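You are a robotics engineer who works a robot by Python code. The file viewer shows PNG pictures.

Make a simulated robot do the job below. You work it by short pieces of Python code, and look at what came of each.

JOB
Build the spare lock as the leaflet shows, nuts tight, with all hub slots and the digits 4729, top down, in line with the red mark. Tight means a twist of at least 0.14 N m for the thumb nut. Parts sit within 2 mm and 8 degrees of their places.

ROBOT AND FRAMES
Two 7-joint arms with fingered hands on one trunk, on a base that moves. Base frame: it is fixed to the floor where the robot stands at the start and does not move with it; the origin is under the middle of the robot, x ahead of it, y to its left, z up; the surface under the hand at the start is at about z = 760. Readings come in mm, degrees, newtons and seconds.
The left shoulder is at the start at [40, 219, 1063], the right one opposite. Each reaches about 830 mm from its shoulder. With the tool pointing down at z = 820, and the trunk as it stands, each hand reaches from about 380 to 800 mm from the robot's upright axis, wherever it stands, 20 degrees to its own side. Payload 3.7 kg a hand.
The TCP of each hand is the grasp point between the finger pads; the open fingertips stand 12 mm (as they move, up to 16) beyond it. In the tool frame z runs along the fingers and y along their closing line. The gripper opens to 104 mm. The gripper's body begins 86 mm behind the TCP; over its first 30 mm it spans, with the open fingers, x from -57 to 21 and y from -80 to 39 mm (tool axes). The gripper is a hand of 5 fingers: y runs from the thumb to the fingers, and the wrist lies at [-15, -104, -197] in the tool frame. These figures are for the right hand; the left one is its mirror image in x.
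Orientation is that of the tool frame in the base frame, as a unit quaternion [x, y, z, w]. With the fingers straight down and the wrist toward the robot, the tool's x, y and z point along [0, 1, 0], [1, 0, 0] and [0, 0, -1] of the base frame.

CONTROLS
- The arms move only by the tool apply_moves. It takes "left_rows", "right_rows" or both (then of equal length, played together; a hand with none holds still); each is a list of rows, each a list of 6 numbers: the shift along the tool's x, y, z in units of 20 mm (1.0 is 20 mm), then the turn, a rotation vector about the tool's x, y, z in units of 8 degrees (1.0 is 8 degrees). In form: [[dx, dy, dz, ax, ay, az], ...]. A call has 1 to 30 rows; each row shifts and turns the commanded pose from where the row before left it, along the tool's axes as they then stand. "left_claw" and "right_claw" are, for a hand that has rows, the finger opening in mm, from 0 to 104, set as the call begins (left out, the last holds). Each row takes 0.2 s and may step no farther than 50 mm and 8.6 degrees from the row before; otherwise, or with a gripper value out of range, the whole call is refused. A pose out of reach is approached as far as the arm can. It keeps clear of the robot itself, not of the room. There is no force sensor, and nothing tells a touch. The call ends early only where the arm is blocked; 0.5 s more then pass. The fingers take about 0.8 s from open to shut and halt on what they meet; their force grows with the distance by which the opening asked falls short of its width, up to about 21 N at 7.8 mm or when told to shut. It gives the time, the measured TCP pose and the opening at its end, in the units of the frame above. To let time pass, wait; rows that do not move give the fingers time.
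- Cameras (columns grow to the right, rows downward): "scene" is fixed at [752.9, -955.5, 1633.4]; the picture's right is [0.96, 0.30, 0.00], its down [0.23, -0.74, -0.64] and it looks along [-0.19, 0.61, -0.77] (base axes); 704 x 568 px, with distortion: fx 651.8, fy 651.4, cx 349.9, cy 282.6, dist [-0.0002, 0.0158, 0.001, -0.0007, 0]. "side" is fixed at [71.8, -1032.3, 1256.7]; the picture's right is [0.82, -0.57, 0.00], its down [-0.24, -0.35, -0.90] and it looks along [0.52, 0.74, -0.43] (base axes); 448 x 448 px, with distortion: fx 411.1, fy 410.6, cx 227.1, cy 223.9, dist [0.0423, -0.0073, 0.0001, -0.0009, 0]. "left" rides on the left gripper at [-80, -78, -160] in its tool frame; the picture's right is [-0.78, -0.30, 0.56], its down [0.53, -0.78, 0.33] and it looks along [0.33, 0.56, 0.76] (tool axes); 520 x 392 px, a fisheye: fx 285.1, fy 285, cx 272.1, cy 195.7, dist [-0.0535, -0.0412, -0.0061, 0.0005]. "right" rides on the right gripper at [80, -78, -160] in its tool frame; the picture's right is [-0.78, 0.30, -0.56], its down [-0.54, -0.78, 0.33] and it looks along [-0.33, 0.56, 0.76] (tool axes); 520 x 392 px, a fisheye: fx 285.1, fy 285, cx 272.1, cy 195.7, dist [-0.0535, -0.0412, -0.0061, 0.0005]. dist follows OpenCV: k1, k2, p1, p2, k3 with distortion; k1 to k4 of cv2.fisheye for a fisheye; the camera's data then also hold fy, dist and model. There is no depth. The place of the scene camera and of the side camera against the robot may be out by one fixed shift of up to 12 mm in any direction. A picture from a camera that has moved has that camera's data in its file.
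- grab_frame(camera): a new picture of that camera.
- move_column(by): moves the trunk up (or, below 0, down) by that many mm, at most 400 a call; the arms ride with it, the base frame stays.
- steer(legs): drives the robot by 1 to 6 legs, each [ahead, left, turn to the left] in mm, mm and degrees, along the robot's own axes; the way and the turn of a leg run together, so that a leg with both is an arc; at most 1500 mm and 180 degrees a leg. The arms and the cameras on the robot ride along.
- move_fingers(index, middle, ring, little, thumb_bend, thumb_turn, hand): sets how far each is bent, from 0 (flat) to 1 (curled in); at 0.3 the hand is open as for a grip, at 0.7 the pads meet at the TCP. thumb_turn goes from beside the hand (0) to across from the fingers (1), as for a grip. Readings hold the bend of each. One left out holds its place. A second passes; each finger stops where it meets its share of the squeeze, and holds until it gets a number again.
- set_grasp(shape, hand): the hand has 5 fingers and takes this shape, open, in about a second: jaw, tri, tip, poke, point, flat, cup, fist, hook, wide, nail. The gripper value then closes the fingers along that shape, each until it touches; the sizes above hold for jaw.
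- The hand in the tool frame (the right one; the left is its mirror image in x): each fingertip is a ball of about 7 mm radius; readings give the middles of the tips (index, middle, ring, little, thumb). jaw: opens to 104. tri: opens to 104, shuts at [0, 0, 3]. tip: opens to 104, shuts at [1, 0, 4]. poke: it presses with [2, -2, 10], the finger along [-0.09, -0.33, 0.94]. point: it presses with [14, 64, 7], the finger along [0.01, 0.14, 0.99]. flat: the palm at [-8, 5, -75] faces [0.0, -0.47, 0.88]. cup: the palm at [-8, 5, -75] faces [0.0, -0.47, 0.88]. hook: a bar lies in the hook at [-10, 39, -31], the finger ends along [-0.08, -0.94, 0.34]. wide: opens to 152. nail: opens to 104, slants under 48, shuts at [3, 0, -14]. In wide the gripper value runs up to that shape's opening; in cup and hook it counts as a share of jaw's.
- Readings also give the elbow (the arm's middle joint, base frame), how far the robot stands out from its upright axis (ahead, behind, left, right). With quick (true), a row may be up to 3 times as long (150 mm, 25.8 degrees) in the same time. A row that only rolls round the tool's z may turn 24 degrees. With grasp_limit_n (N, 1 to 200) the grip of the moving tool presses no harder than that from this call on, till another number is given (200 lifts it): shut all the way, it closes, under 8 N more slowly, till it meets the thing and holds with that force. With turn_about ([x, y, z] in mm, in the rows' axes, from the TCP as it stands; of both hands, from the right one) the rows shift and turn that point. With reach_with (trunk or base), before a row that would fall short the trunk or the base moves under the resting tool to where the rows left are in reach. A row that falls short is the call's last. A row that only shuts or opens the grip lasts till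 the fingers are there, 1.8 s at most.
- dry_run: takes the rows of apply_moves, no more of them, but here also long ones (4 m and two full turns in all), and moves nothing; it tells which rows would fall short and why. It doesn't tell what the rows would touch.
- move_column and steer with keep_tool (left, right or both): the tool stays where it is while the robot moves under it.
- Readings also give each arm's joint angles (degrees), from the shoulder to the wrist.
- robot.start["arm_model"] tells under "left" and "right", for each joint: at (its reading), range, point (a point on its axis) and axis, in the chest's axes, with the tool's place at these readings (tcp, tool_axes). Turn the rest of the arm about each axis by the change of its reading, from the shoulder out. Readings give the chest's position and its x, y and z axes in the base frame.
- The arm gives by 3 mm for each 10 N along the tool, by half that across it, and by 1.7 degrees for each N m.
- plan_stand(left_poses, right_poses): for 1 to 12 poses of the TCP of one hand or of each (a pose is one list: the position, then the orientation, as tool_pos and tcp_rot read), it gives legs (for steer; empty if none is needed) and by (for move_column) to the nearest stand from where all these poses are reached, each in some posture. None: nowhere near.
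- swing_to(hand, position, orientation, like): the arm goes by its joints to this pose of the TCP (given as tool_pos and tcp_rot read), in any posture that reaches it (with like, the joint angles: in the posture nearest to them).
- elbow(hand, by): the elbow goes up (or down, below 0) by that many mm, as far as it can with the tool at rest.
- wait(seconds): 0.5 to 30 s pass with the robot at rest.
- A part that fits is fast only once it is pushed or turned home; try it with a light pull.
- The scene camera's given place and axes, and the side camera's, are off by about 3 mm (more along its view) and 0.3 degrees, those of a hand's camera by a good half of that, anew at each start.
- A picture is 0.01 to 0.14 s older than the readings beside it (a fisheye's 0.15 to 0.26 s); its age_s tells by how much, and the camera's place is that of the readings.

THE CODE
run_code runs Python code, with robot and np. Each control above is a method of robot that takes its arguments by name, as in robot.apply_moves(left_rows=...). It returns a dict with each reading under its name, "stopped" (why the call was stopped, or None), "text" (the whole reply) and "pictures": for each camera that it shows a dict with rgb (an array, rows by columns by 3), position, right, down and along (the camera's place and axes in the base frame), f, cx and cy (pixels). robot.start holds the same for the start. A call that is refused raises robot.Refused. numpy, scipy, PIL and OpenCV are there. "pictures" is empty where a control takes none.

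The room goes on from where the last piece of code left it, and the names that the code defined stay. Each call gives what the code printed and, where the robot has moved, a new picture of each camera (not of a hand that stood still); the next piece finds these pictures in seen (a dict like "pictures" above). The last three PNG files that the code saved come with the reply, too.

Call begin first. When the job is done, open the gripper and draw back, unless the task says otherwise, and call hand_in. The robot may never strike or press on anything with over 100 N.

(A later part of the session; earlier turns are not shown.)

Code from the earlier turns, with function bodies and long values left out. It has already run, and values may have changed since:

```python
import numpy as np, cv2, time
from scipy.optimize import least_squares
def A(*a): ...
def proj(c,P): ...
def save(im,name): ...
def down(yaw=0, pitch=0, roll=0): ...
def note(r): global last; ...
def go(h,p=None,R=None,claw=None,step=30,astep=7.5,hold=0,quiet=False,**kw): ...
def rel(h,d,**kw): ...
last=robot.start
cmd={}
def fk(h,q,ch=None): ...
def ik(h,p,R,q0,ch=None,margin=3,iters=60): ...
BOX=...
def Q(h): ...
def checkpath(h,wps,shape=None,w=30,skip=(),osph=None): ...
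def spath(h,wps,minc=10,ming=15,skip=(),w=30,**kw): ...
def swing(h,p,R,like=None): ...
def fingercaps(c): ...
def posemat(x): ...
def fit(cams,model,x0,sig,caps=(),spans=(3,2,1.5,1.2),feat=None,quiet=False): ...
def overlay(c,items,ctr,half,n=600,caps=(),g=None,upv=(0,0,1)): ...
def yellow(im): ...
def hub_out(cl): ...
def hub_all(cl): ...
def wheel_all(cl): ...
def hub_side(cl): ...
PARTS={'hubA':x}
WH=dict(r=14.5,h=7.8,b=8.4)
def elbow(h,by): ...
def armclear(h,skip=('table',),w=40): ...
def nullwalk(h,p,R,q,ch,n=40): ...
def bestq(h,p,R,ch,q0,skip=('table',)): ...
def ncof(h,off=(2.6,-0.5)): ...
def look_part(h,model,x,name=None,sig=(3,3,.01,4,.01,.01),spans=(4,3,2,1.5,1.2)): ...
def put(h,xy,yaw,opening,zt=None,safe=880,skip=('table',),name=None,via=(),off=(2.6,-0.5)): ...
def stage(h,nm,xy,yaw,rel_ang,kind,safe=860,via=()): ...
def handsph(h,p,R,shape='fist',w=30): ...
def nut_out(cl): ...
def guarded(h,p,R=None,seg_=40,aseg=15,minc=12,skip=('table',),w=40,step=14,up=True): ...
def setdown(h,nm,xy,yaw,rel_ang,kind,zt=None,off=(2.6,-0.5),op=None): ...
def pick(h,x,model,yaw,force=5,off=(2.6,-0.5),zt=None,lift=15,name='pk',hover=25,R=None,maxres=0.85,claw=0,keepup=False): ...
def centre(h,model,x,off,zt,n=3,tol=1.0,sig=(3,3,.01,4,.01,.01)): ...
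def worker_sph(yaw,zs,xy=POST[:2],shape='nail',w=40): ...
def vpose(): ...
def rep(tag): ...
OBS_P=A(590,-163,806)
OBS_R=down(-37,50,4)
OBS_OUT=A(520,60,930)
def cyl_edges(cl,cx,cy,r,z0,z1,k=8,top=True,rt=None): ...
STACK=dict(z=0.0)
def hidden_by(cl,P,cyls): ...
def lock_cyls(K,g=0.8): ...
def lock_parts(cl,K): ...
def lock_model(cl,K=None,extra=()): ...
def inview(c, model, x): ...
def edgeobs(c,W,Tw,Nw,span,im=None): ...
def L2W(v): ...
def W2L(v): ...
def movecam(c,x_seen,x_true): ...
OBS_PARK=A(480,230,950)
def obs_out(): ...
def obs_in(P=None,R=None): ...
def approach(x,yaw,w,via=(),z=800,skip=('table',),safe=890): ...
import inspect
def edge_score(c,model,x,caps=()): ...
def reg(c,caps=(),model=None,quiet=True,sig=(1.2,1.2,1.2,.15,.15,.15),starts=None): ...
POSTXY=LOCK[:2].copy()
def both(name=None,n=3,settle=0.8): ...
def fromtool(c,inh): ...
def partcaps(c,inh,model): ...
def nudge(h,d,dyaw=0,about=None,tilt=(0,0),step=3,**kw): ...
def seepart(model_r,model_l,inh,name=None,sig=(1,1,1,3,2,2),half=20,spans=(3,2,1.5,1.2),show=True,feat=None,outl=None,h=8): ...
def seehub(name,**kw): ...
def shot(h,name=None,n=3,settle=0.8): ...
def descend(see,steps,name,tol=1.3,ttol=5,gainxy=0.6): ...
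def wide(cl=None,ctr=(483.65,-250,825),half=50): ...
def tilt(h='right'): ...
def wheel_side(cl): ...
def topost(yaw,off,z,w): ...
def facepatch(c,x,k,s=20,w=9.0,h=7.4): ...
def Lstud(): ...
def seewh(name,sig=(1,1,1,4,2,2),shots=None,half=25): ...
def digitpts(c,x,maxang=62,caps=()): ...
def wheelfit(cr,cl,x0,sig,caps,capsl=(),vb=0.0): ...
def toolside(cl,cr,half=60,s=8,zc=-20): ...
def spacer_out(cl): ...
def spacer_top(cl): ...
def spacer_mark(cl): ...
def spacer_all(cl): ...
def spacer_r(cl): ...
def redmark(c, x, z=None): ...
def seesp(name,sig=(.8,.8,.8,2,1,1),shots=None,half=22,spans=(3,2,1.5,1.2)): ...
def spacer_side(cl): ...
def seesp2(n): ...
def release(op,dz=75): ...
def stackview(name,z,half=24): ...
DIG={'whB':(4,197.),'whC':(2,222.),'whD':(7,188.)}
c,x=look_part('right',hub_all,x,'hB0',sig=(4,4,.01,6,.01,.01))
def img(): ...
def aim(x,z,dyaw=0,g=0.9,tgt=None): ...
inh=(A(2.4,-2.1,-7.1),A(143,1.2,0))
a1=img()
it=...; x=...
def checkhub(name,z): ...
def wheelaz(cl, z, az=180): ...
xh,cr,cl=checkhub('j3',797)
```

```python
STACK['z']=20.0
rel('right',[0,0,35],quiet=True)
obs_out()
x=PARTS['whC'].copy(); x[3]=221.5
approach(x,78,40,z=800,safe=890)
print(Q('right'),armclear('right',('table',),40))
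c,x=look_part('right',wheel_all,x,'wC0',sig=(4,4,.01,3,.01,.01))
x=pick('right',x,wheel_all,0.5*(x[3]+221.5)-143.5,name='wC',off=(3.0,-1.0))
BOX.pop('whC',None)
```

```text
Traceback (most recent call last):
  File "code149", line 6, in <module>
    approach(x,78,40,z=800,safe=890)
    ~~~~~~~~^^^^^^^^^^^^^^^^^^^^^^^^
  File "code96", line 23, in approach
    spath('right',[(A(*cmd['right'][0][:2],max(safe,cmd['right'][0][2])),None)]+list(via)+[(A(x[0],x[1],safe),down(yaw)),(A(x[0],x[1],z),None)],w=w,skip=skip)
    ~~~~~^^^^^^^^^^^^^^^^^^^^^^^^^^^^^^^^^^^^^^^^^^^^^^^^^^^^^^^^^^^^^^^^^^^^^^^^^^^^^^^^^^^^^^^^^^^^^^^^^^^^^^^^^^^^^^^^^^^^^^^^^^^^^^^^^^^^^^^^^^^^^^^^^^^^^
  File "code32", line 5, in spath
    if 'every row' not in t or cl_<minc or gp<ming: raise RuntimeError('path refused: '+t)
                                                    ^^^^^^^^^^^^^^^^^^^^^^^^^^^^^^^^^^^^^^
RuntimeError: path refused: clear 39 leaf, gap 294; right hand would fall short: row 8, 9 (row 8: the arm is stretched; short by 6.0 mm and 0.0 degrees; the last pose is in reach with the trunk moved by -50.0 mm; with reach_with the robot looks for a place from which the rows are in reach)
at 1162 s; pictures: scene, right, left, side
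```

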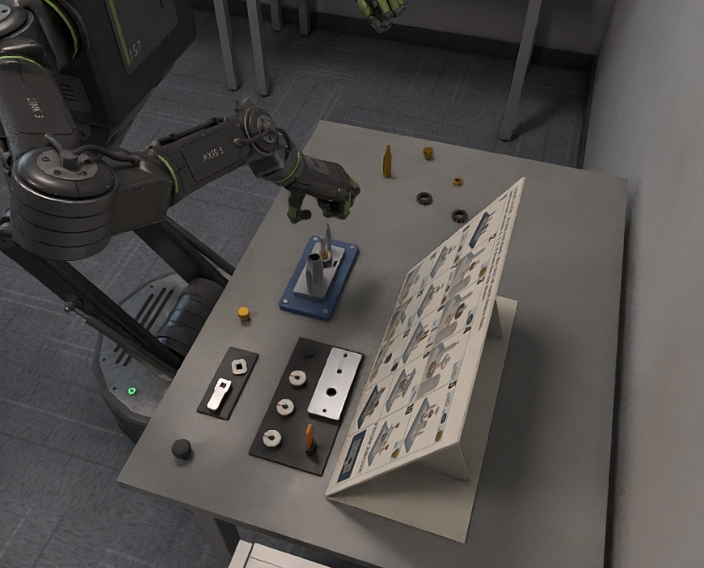

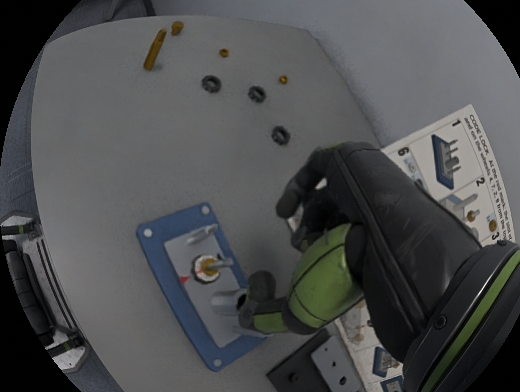

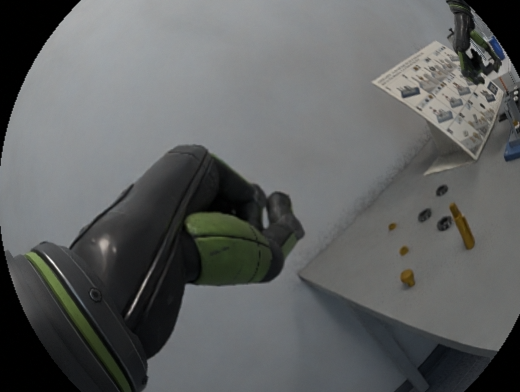

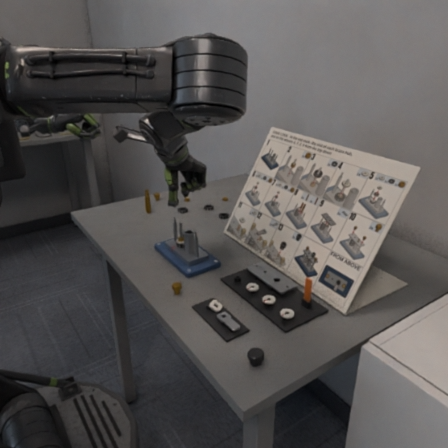

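```python
spath('right',[(A(470,-400,900),down(36))],w=40,skip=('table',))
print(Q('left'))
spath('left',[(A(520,170,930),down(-30.5))],w=40,skip=('table',))
r=note(robot.set_grasp(shape='nail',hand='left')); go('left',claw=40,hold=2)
print(Q('left'),last['left_shape'])
x=PARTS['whC'].copy(); x[3]=221.5
spath('left',[(A(*x[:2],890),down(-30.5)),(A(*x[:2],800),None)],w=40,skip=('table',))
print(Q('left'))
c,x=look_part('left',wheel_all,x,'wC0',sig=(4,4,.01,3,.01,.01))
save(np.hstack([overlay(c,[(wheel_all,x)],x[:3]+A(0,0,4),25,600,fingercaps(c)),overlay(c,[],x[:3]+A(0,0,4),25,600)]),'a.png')
```

```text
clear 52 lock, gap 318; every row is in reach
right at [ 469.9 -401.6  901.5] err [-0.1 -1.6  1.5] [-0.1   0.05 -0.1 ] w 38.6 t 1163.3
[-27.8 110.6 -36.  108.3  72.3  65.3   5.5]
clear 150 pin, gap 318; every row is in reach
left at [522.3 169.6 930.5] err [ 2.3 -0.4  0.5] [ 0.06 -0.1  -0.17] w 0.0 t 1165.7
left at [522.1 169.7 930.5] err [ 2.1 -0.3  0.5] [-0.1  -0.06 -0.17] w 40.8 t 1168.2
[-36.2 144.6 -11.3 115.4  81.4  13.3  35.8] nail
Traceback (most recent call last):
  File "code150", line 8, in <module>
    spath('left',[(A(*x[:2],890),down(-30.5)),(A(*x[:2],800),None)],w=40,skip=('table',))
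    ~~~~~^^^^^^^^^^^^^^^^^^^^^^^^^^^^^^^^^^^^^^^^^^^^^^^^^^^^^^^^^^^^^^^^^^^^^^^^^^^^^^^^
  File "code32", line 5, in spath
    if 'every row' not in t or cl_<minc or gp<ming: raise RuntimeError('path refused: '+t)
                                                    ^^^^^^^^^^^^^^^^^^^^^^^^^^^^^^^^^^^^^^
RuntimeError: path refused: clear 39 whC, gap 252; left hand would fall short: row 5, 6, 7, 8 (row 5: joint 1, 2 at its end (1 is at the shoulder); short by 32.0 mm and 0.0 degrees; another posture of the arm reaches the last pose; with reach_with the robot looks for a place from which the rows are in reach)
at 1168 s; pictures: scene, right, left, side
```

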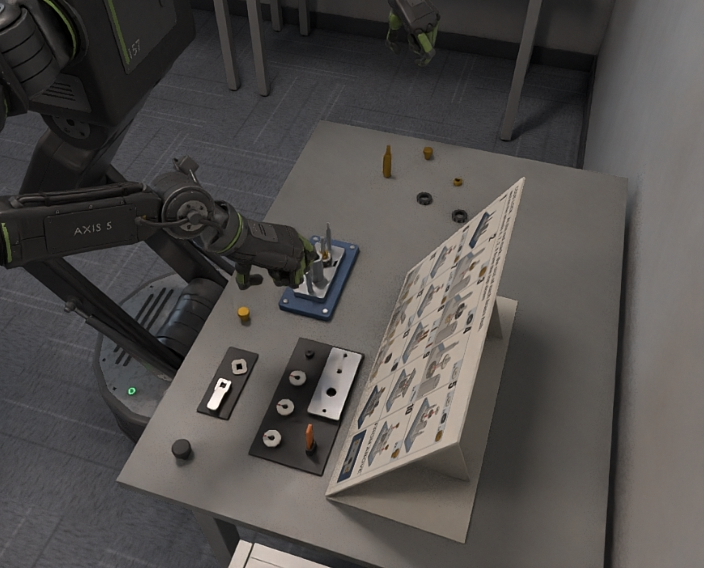

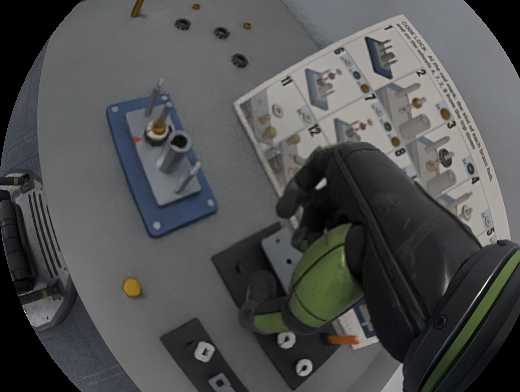

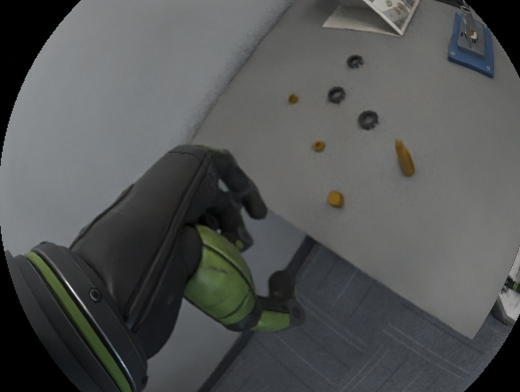

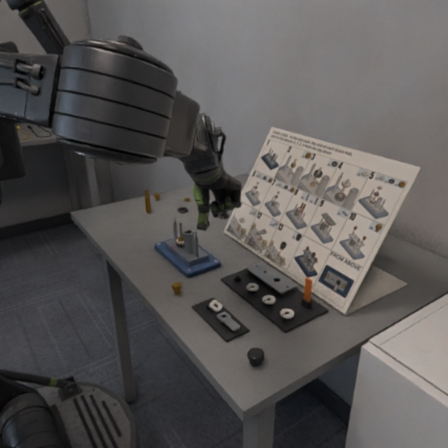

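```python
for h in ('left','right'): print(h,[j['range'] for j in robot.start['arm_model'][h]['joints']] if 'joints' in robot.start['arm_model'][h] else robot.start['arm_model'][h].keys())
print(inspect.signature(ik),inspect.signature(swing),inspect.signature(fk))
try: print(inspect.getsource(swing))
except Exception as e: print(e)
print(last['left_elbow'],last['right_elbow'],Q('right'),last.get('chest_pos'))
print([k for k in last.keys()])
```

```text
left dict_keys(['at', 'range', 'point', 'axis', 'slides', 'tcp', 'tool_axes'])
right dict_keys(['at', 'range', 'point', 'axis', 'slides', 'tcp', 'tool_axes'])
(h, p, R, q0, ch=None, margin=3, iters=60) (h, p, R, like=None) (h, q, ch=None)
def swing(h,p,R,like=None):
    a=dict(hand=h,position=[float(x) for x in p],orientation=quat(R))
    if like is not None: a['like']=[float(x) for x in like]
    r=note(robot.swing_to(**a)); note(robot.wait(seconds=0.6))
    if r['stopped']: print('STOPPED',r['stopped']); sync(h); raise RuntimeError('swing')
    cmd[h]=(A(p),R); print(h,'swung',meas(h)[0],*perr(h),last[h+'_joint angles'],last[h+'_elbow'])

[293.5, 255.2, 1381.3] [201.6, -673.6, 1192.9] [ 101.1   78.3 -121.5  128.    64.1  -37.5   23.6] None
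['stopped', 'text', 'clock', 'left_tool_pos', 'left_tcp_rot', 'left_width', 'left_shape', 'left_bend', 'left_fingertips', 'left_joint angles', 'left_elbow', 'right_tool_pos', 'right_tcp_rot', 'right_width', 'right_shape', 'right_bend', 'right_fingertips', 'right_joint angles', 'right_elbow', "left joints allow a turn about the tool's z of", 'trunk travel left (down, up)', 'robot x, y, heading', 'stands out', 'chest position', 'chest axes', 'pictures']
at 1168 s; pictures: none, as the robot has not moved
```

```python
print(robot.start['arm_model']['left']['range'])
elbow('left',-150)
elbow('left',-100)
print(checkpath('left',[(A(*x[:2],890),down(-30.5)),(A(*x[:2],800),None)],w=40,skip=('table',)))
```

```text
[[-66.0, 170.0], [-23.0, 147.0], [-147.0, 147.0], [2.0, 144.0], [-164.0, 164.0], [-115.0, 115.0], [-172.0, 172.0]]
left elbow None [-33.3 131.6  -3.3 115.4 -28.7   3.7 138.5] [256.7, 306.5, 1347.7] [ 2.3 -0.1  0.6]
left elbow None [-33.3 129.8  -2.1 115.4 -49.3   4.8 158.1] [251.7, 314.0, 1340.9] [ 2.4 -0.1  0.6]
clear 39 whC, gap 251; left hand would fall short: row 5, 6, 7, 8 (row 5: joint 1, 2 at its end (1 is at the shoulder); short by 32.0 mm and 0.0 degrees; another posture of the arm reaches the last pose; with reach_with the robot looks for a place from which the rows are in reach)
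at 1171 s; pictures: scene, side
```

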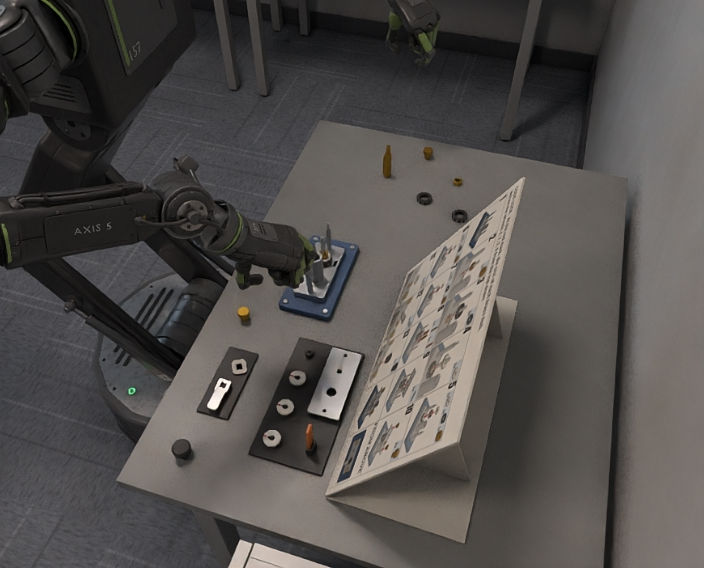

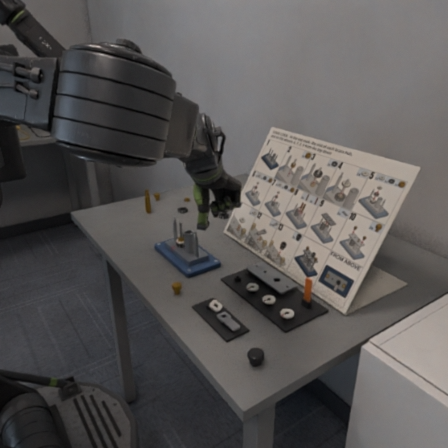

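```python
go('left',A(520,230,975))
P=A(560,200,975); R=down(-30.5)
q=ik('left',P,R,A(85,30,-105,100,60,-40,30)); print(q, fk('left',q)[0] if q is not None else None)
swing('left',P,R,like=q)
print(checkpath('left',[(A(*x[:2],890),down(-30.5)),(A(*x[:2],800),None)],w=40,skip=('table',)))
```

```text
left at [522.  229.2 973.4] err [ 2.  -0.8 -1.6] [-0.2  -0.11 -0.01] w 40.8 t 1172.3
[ 102.33   78.26 -106.03  104.98   94.38  -48.7    -5.17] [560. 200. 975.]
left swung [560.  200.4 974.4] [ 0.   0.4 -0.6] [0.   0.   0.34] [79.9, 78.9, -83.8, 104.8, 90.3, -50.0, -5.2] [207.1, 376.9, 1189.7]
clear 39 whC, gap 251; every row is in reach
at 1177 s; pictures: scene, left, side
```

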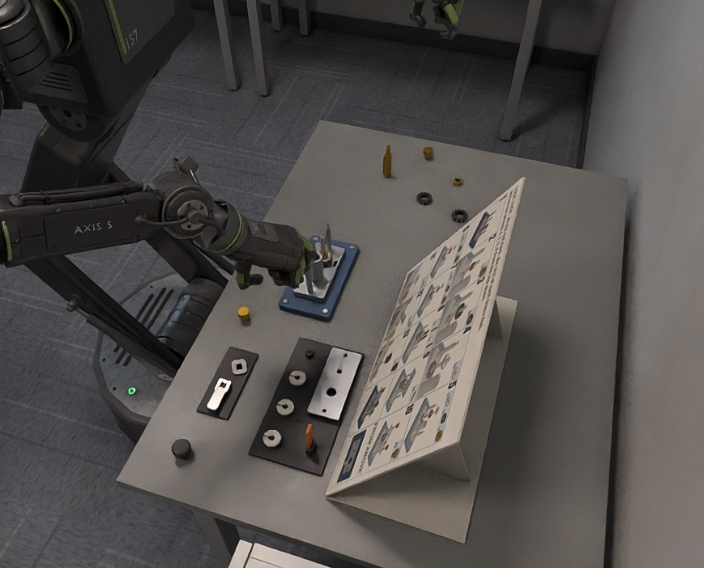

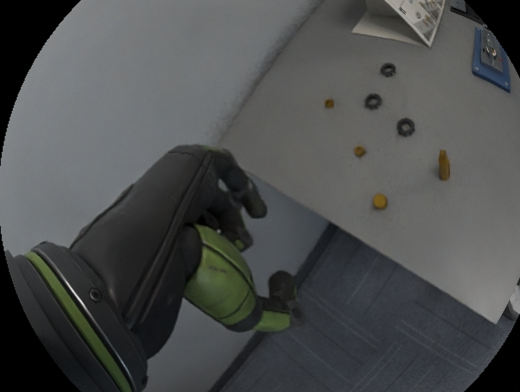

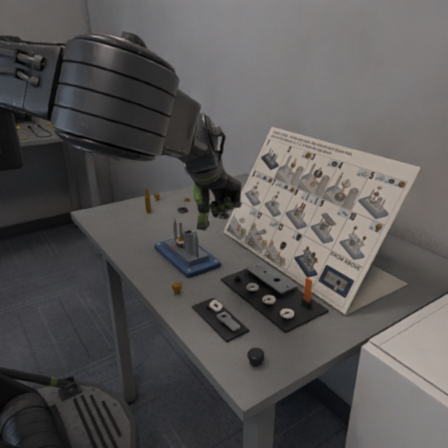

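```python
spath('left',[(A(*x[:2],890),down(-30.5)),(A(*x[:2],800),None)],w=40,skip=('table',))
print(Q('left'))
c,x=look_part('left',wheel_all,x,'wC0',sig=(4,4,.01,3,.01,.01))
x=pick('left',x,wheel_all,-30.5,name='wC')
BOX.pop('whC',None)
```

```text
clear 39 whC, gap 251; every row is in reach
left at [685.3 -48.4 798.4] err [-0.67  0.04 -1.6 ] [-0.1  -0.06 -0.17] w 40.8 t 1180.5
[ 67.7  28.8 -89.8  71.5  60.5 -38.6  22.6]
fit [684.73 -47.54 760.   222.7    0.     0.  ] sd [0.1  0.09 0.01 1.54 0.01 0.01] res 0.51 n [83]
fit [686.41 -48.2  760.   224.26   0.     0.  ] sd [0.09 0.08 0.01 1.44 0.01 0.01] res 0.51 n [74]
fit [685.64 -47.47 760.   221.39   0.    -0.  ] sd [0.09 0.07 0.01 1.28 0.01 0.01] res 0.49 n [73]
fit [685.46 -47.37 760.   223.15   0.    -0.  ] sd [0.09 0.07 0.01 1.43 0.01 0.01] res 0.49 n [75]
fit [685.33 -48.21 760.   223.13   0.    -0.  ] sd [0.1  0.08 0.01 1.53 0.01 0.01] res 0.57 n [76]
last miss (tool) [-0.56  0.07  0.  ] yaw -30.5 part 223.12943853807286
left at [685.9 -45.5 753.4] err [-0.2   0.95  0.61] [ 0.06 -0.1  -0.17] w 24.2 t 1191.4
width 23.6 [ -2.3  18.8 -13.5  -2.7 -21.4 -14.7]
at 1195 s; pictures: scene, left, side, a.png
```

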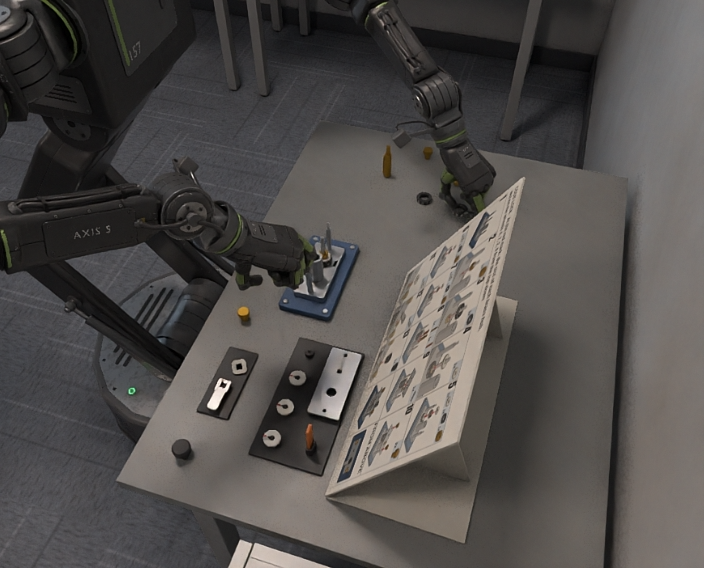

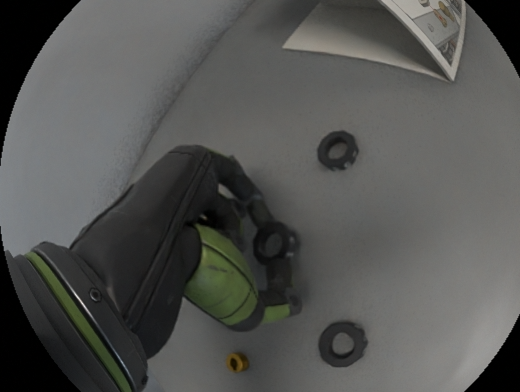

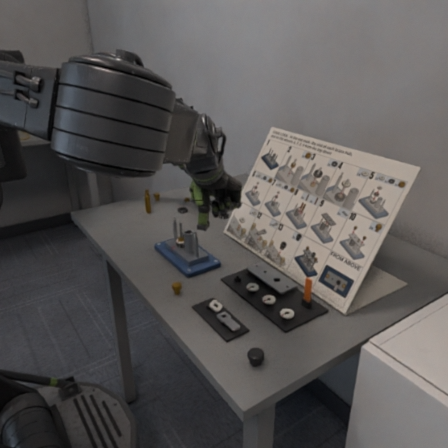

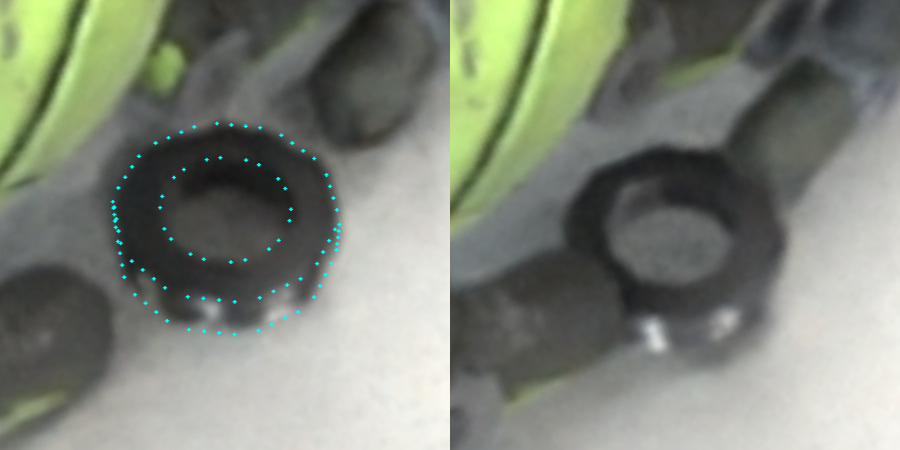

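```python
x=stage('left','whC',(600,-111),-42.5,222.5+30.5,'wheel',safe=815)
DIG['whC']=(2,x[3]%360); print(DIG)
x=PARTS['hubC'].copy(); x[3]=140
go('left',claw=26,hold=1,quiet=True)
spath('left',[(A(*cmd['left'][0][:2],850),None),(A(*x[:2],850),down(-40)),(A(*x[:2],800),None)],w=26,skip=('table',))
c,x=look_part('left',hub_all,x,'hC0',sig=(4,4,.01,8,.01,.01))
save(np.hstack([overlay(c,[(hub_all,x)],x[:3]+A(0,0,4),18,600,fingercaps(c)),overlay(c,[],x[:3]+A(0,0,4),18,600)]),'a.png')
```

```text
clear 29 whB, gap 212; every row is in reach
left at [ 601.9 -109.5  777.3] err [-0.23 -0.08 -0.2 ] [0.27 0.24 0.04] w 24.4 t 1197.1
left at [ 601.7 -109.4  752.6] err [-0.18 -0.31  0.66] [0.27 0.24 0.04] w 24.8 t 1201.1
fit [ 598.74 -108.18  760.    210.64    0.     -0.  ] sd [0.1  0.08 0.01 1.73 0.01 0.01] res 0.52 n [70]
{'whB': (4, 197.0), 'whC': (2, np.float64(210.63546139389467)), 'whD': (7, 188.0)}
clear 38 whC, gap 213; every row is in reach
left at [665.5  46.6 798. ] err [ 0.2   0.73 -2.  ] [0.06 0.15 0.05] w 26.1 t 1209.7
fit [662.54  46.22 760.   140.    -0.     0.  ] sd [0.11 0.1  0.01 2.78 0.01 0.01] res 0.51 n [64]
at 1211 s; pictures: scene, left, side, b.png, a.png
```

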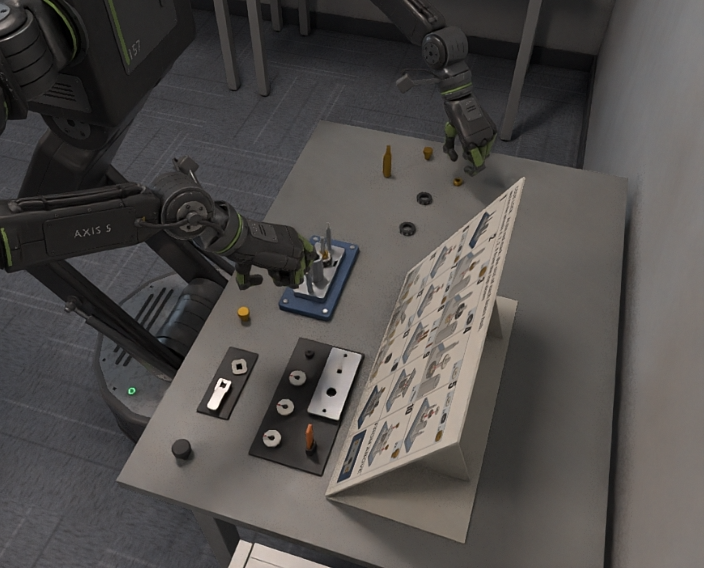

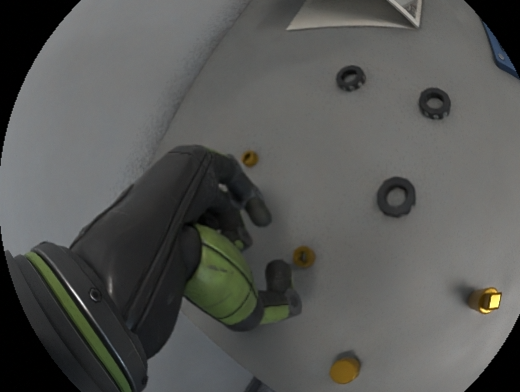

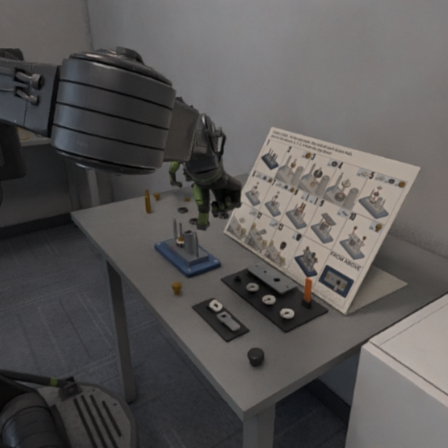

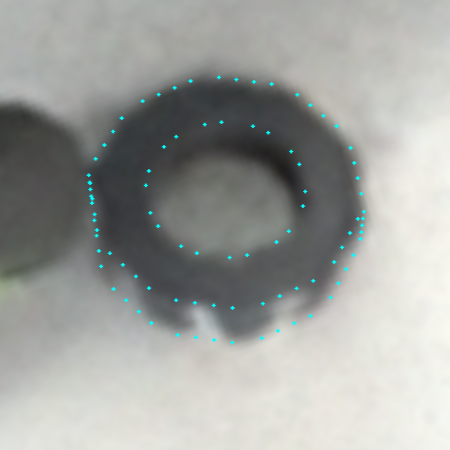

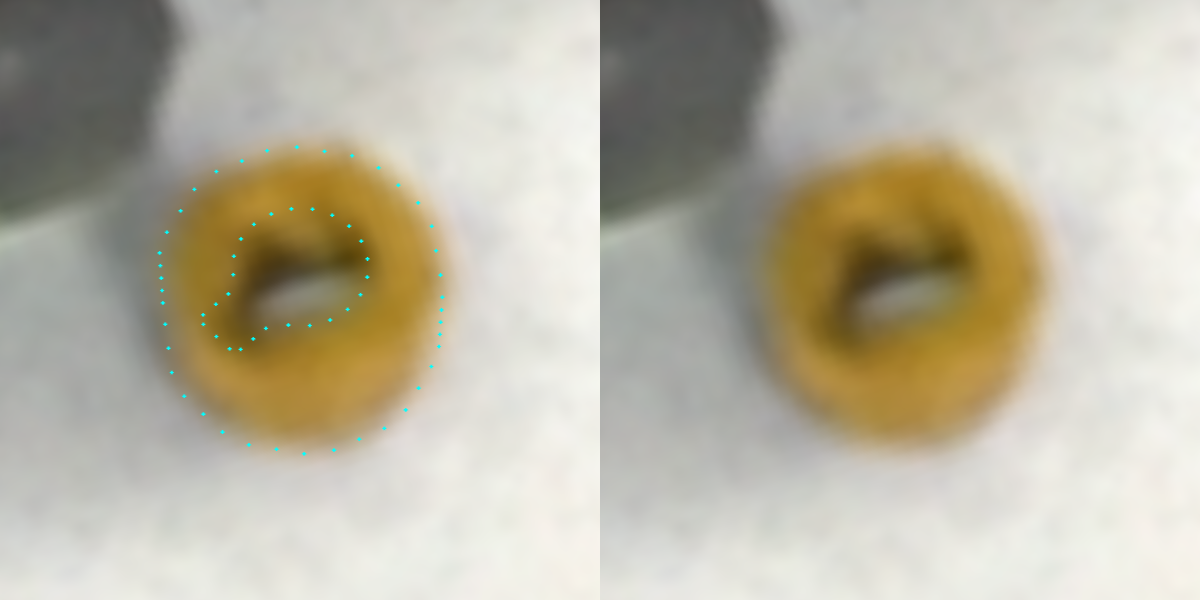

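```python
x=pick('left',x,hub_all,-40,name='hC'); BOX.pop('hubC',None); az=x[3]
x=stage('left','hubC',(425,-75),-2,180.5,'hub',safe=875)
print(Q('left'))
```

```text
fit [663.84  46.35 760.   140.22  -0.     0.  ] sd [0.11 0.08 0.01 2.35 0.01 0.01] res 0.36 n [61]
fit [662.91  46.06 760.   138.79  -0.    -0.  ] sd [0.11 0.09 0.01 2.36 0.01 0.01] res 0.43 n [50]
fit [663.77  46.08 760.   140.87  -0.     0.  ] sd [0.12 0.09 0.01 2.54 0.01 0.01] res 0.54 n [48]
fit [664.17  46.37 760.   138.35  -0.     0.  ] sd [0.11 0.07 0.01 1.92 0.01 0.01] res 0.50 n [57]
last miss (tool) [0.55 1.09 0.  ] yaw -40 part 138.35026738884045
left at [666.   46.2 753.5] err [ 1.66 -1.49  2.24] [-0.1  -0.05  0.05] w 15.9 t 1219.0
width 12.2 [ -3.   13.  -13.8  -3.1 -14.4 -16.9]
clear 30 nut1, gap 173; every row is in reach
left at [425.7 -72.3 777.1] err [ 0.11  0.12 -0.4 ] [-0.08  0.24 -0.11] w 11.9 t 1227.1
left at [426.7 -73.1 752.5] err [ 0.53 -0.14 -0.26] [-0.16  0.16 -0.11] w 12.2 t 1231.6
fit [425.69 -75.38 760.   173.71  -0.     0.  ] sd [0.11 0.11 0.01 2.13 0.01 0.01] res 0.62 n [61]
[ 53.1  35.6 -99.5 126.6  10.4 -88.1  96.3]
at 1235 s; pictures: scene, left, side, a.png, b.png
```

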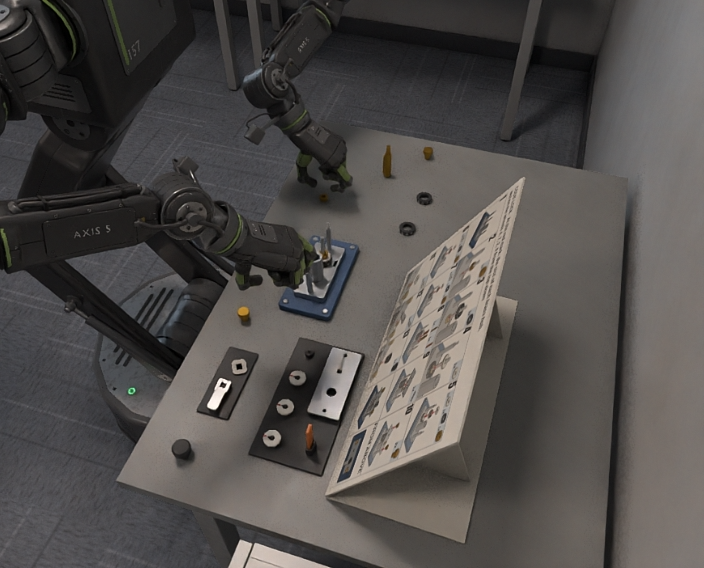

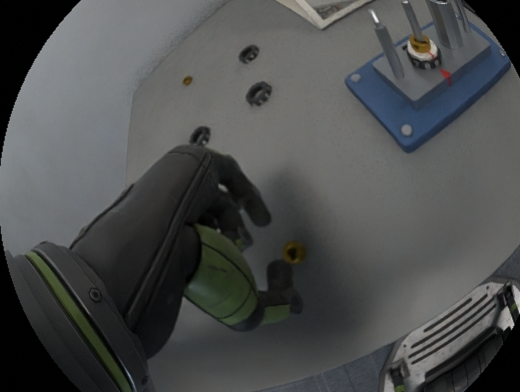

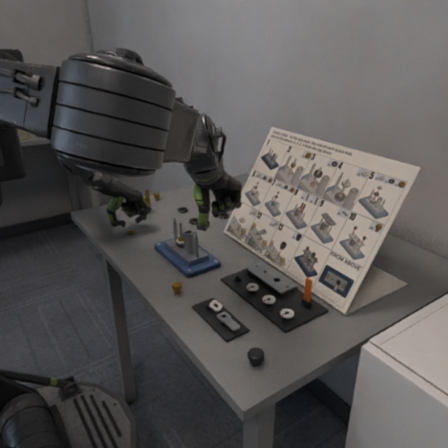

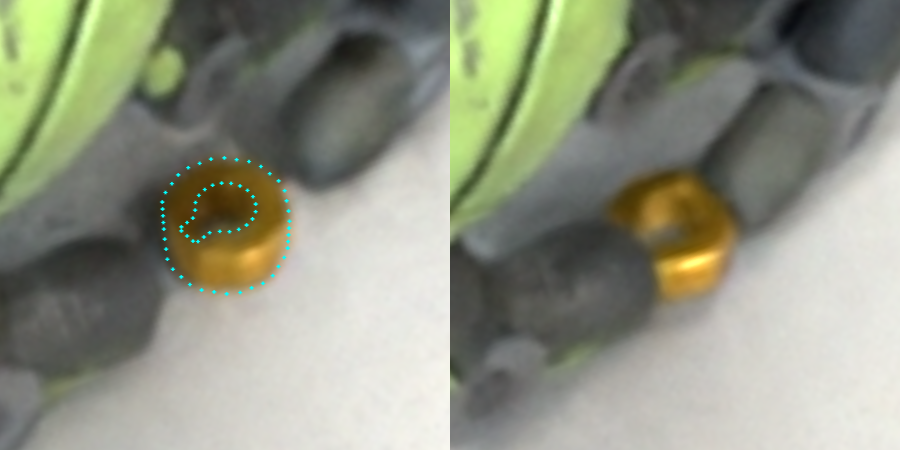

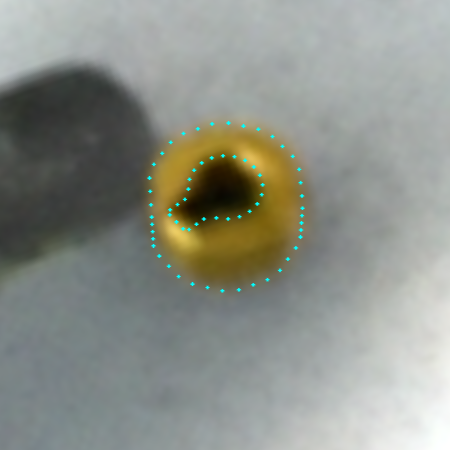

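```python
x=PARTS['hubD'].copy()
for yw in (-27,9):
    wps=[(A(*cmd['left'][0][:2],870),None),(A(*x[:2],870),down(yw)),(A(*x[:2],752),None)]
    t=checkpath('left',wps,w=26,skip=('table','hubD')); print(yw,t)
    if 'every row' in t: break
spath('left',wps[:2]+[(A(*x[:2],800),None)],w=26,skip=('table',))
c,x=look_part('left',hub_all,x,'hD0',sig=(4,4,.01,8,.01,.01))
save(np.hstack([overlay(c,[(hub_all,x)],x[:3]+A(0,0,4),18,600,fingercaps(c)),overlay(c,[],x[:3]+A(0,0,4),18,600)]),'a.png'); print(Q('left'))
```

```text
-27 clear 40 hubC, gap 173; every row is in reach
clear 39 hubD, gap 173; every row is in reach
left at [768.8 -20.9 799.1] err [ 1.35  0.04 -0.9 ] [0.29 0.18 0.03] w 26.1 t 1239.5
fit [764.74 -19.7  760.    80.78  -0.     0.  ] sd [0.1  0.09 0.01 2.31 0.01 0.01] res 0.56 n [65]
[ 69.4  16.3 -82.9  39.7  79.  -38.7  -4.3]
at 1240 s; pictures: scene, left, side, a.png
```

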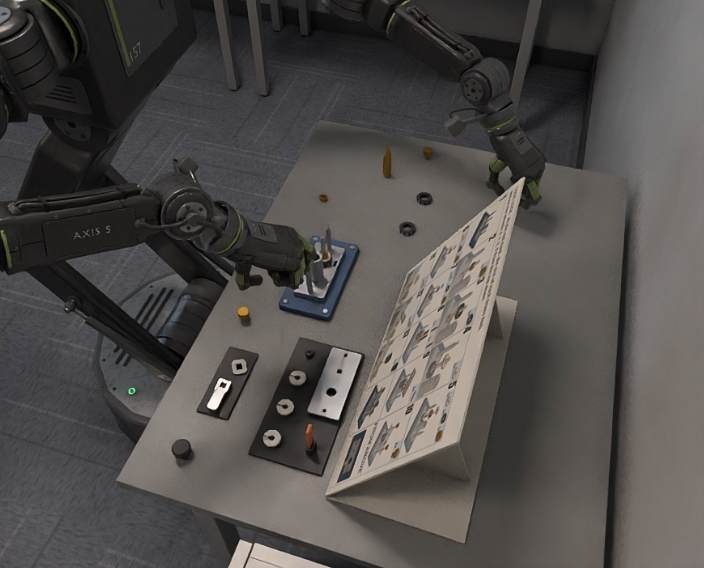

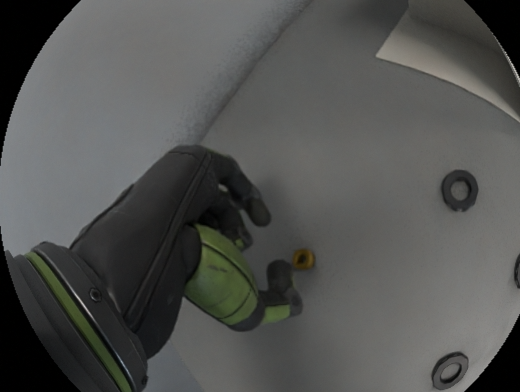

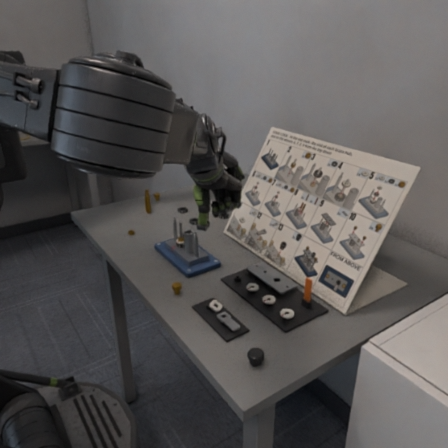

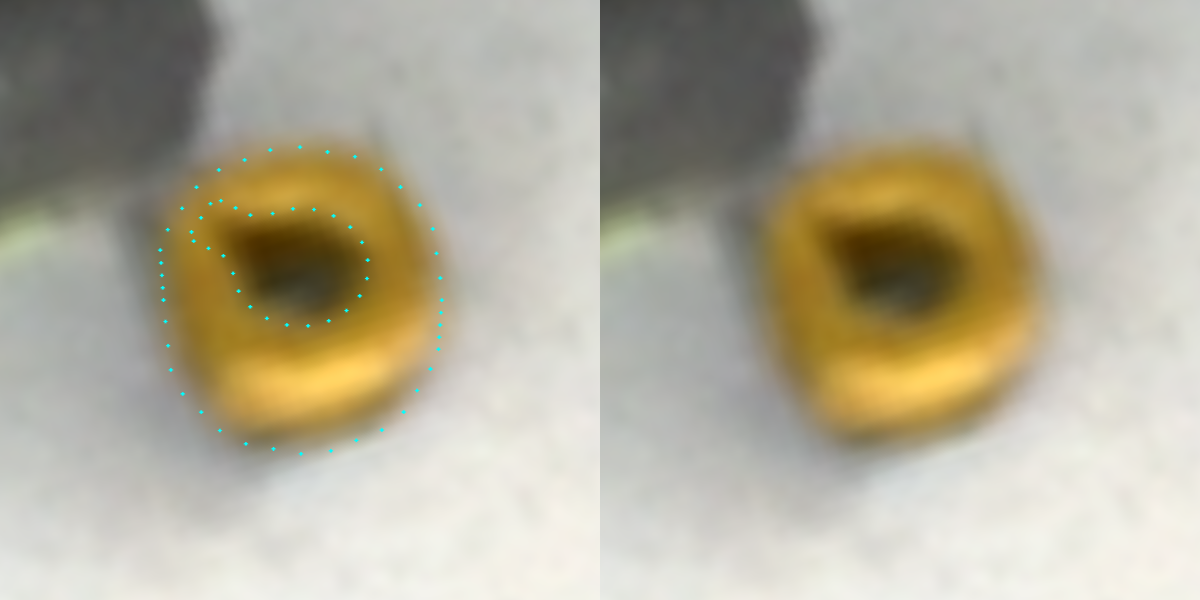

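```python
x=pick('left',x,hub_all,-27,name='hD'); BOX.pop('hubD',None)
x=stage('left','hubD',(510,-110),22,108,'hub',safe=850)
print(Q('left'))
```

```text
fit [764.13 -19.75 760.    76.87  -0.     0.  ] sd [0.1  0.1  0.01 2.26 0.01 0.01] res 0.61 n [57]
fit [766.01 -19.1  760.    77.43  -0.     0.  ] sd [0.09 0.07 0.01 2.09 0.01 0.01] res 0.40 n [60]
fit [764.99 -19.19 760.    77.57  -0.     0.  ] sd [0.1  0.1  0.01 2.53 0.01 0.01] res 0.54 n [55]
fit [764.76 -19.65 760.    77.57  -0.     0.  ] sd [0.1  0.07 0.01 2.23 0.01 0.01] res 0.55 n [59]
last miss (tool) [-0.11 -0.19  0.  ] yaw -27 part 77.56521439885806
left at [768.2 -18.1 753.4] err [ 2.21 -0.24  1.59] [0.14 0.22 0.03] w 15.9 t 1249.2
width 11.1 [ -3.   11.7 -13.8  -3.  -14.  -15. ]
clear 38 whC, gap 115; every row is in reach
left at [ 509.8 -108.   776. ] err [ 0.31 -0.6  -1.5 ] [ 0.1  -0.06 -0.14] w 10.9 t 1257.0
left at [ 509.8 -108.1  753.6] err [ 0.18 -0.82  0.82] [ 0.19 -0.13 -0.14] w 10.9 t 1261.1
fit [ 508.57 -110.62  760.    128.38   -0.     -0.  ] sd [0.09 0.1  0.01 1.96 0.01 0.01] res 0.65 n [65]
[ 58.7  20.2 -95.  105.6  22.6 -97.  110.5]
at 1265 s; pictures: scene, left, side, a.png, b.png
```

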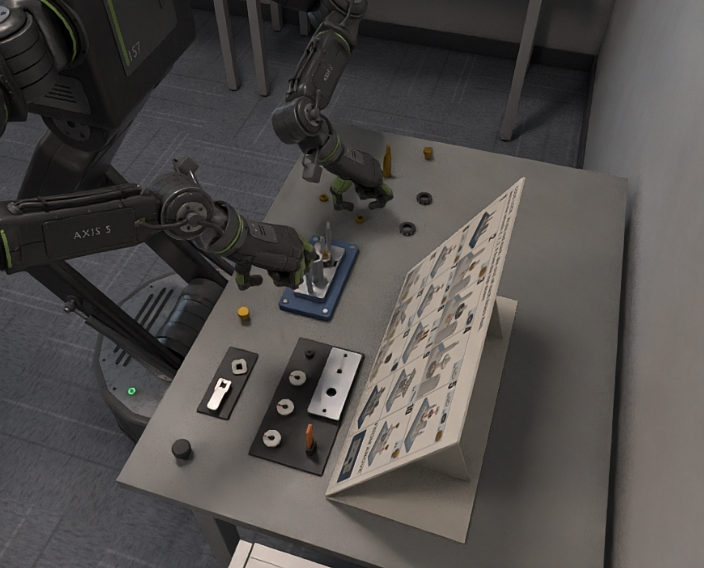

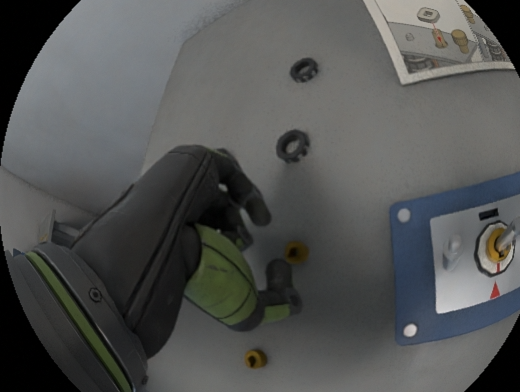

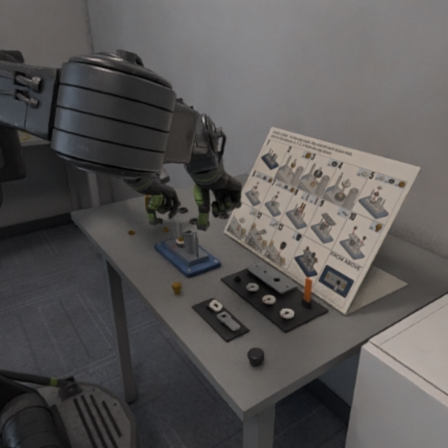

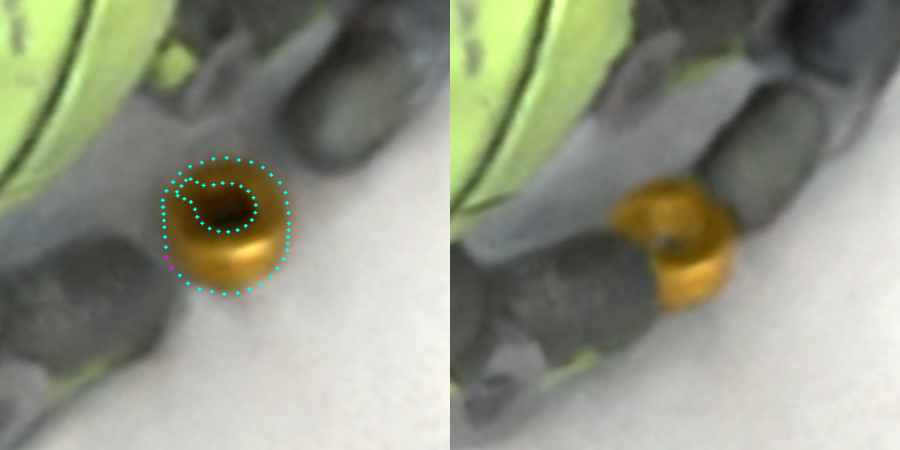

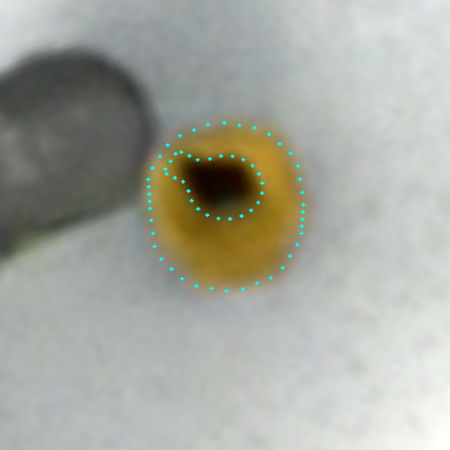

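```python
print(OBS_OUT,OBS_PARK)
spath('left',[(A(*cmd['left'][0][:2],900),None),(A(520,150,960),down(-20)),(A(500,260,980),down(-20))],w=26,skip=('table',))
note(robot.set_grasp(shape='fist',hand='left'))
QPARK=A(-27.8,110.6,-36,108.3,72.3,65.3,5.5)
q=A(4.9,11.6,-32.6,91.6,41.1,-2.5,-31.5); pts=[OBS_P,OBS_P+A(-10,30,70),OBS_OUT,OBS_PARK]
for a,b in zip(pts[:-1],pts[1:]):
    for t in np.linspace(0,1,8): q=ik('left',a+(b-a)*t,OBS_R,q)
    print(b,q.round())
swing('left',OBS_PARK+A(0,30,20),OBS_R,like=q)
go('left',OBS_PARK); print(Q('left'),last['left_elbow'])
print(checkpath('left',[(OBS_OUT,OBS_R),(OBS_P+A(-10,30,70),None),(OBS_P,None)]))
```

```text
[520.  60. 930.] [480. 230. 950.]
clear 42 hubD, gap 118; every row is in reach
left at [501.  259.5 980.2] err [ 1.  -0.5  0.2] [-0.04  0.25  0.05] w 26.0 t 1270.0
[ 580. -133.  876.] [ -0.  10. -22. 108.  37. -20. -30.]
[520.  60. 930.] [-16.  61. -12. 123.  70.   4. -23.]
[480. 230. 950.] [-30. 112. -35. 108.  74.  67.   5.]
left swung [480.7 259.4 969.8] [ 0.7 -0.6 -0.2] [-0.13  0.   -0.09] [-26.1, 114.8, -40.3, 104.3, 71.9, 70.7, 11.9] [193.0, 361.8, 1286.9]
left at [480.1 230.3 950.4] err [0.1 0.3 0.4] [-0.22 -0.16 -0.03] w 95.9 t 1277.0
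[-27.4 110.6 -36.2 108.   72.   65.3   6.2] [184.3, 370.0, 1266.9]
clear 36 hubD, gap 195; every row is in reach
at 1277 s; pictures: scene, left, side
```

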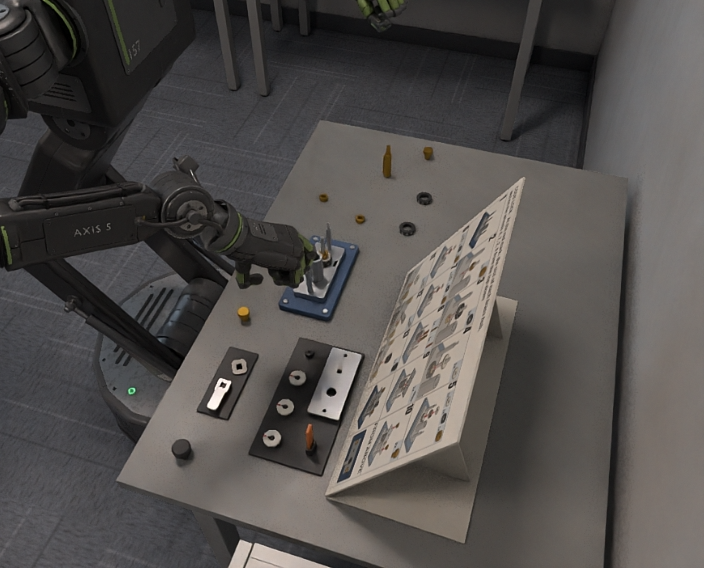

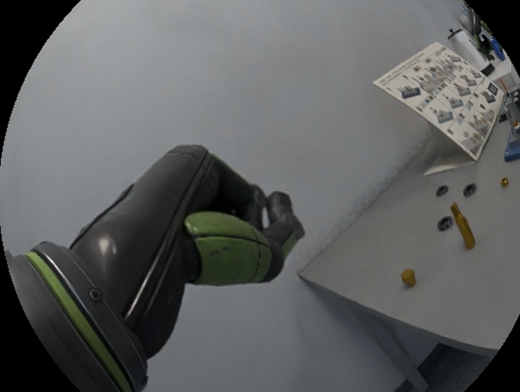

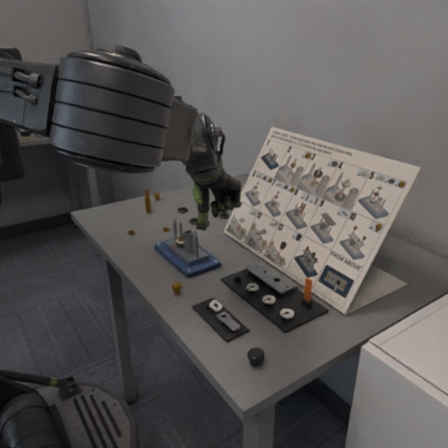

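```python
x=PARTS['whC'].copy(); x[3]=210.6
approach(x,67,40,z=800,safe=890)
c,x=look_part('right',wheel_all,x,'wC5',sig=(4,4,.01,3,.01,.01))
x=pick('right',x,wheel_all,0.5*(x[3]+210.6)-143.5,name='wC6',off=(3.0,-1.0))
BOX.pop('whC',None); save(img(),'b.png')
topost(36.3,(3.5,-1.5,-6),855,24)
obs_in()
inh=(A(3.5,-1.5,-6),A(143.5,0,0))
x,it=seewh('m0',sig=(1.5,1.5,1.5,3,4,4))
```

```text
clear 40 whC, gap 295; every row is in reach
right at [ 599.3 -108.7  798.4] err [ 0.56 -0.52 -1.6 ] [-0.36  0.54 -0.32] w 38.6 t 1281.0
fit [ 600.6  -109.12  760.    209.39    0.     -0.  ] sd [0.1  0.08 0.01 1.44 0.01 0.01] res 0.53 n [67]
fit [ 600.84 -110.04  760.    208.47    0.     -0.  ] sd [0.09 0.08 0.01 1.52 0.01 0.01] res 0.48 n [61]
fit [ 600.92 -108.98  760.    207.46   -0.     -0.  ] sd [0.08 0.07 0.01 1.38 0.01 0.01] res 0.51 n [72]
fit [ 600.33 -109.33  760.    205.3    -0.     -0.  ] sd [0.09 0.08 0.01 1.55 0.01 0.01] res 0.59 n [74]
fit [ 600.52 -109.82  760.    203.7    -0.     -0.  ] sd [0.09 0.08 0.01 1.58 0.01 0.01] res 0.58 n [72]
last miss (tool) [0.36 0.32 0.  ] yaw 66.49635084558165 part 203.69962372712533
right at [ 603.7 -109.   752.9] err [-1.38  0.63 -0.24] [-0.27  0.41  0.07] w 24.5 t 1290.9
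width 23.4 [  2.   19.  -13.9   2.6 -20.2 -14.8]
clear 45 whB, gap 307; every row is in reach
right at [ 486.5 -249.   883. ] err [-0.43 -0.07 -2.  ] [-0.1   0.56 -0.15] w 23.0 t 1297.7
digits [(-3, -0.12, -0.03), (-2, -0.1, 0.0), (-1, 0.15, 0.05), (0, 0.03, -0.05)]
regR [-0.29 -0.65 -0.15] regL [-1.04  1.42 -1.35] meas [ 486.6 -250.7  847.4] cmd [ 487.62 -248.11  848.43] w 23.6
part rel post [ -0.75   0.34 855.21] az 180.2 tilt [ 0.37 -1.97] res 0.50 | in tool [ 4.86 -1.44 -6.78] [143.88  -2.03  -0.9 ]
at 1307 s; pictures: scene, right, left, side, b.png, a.png
```

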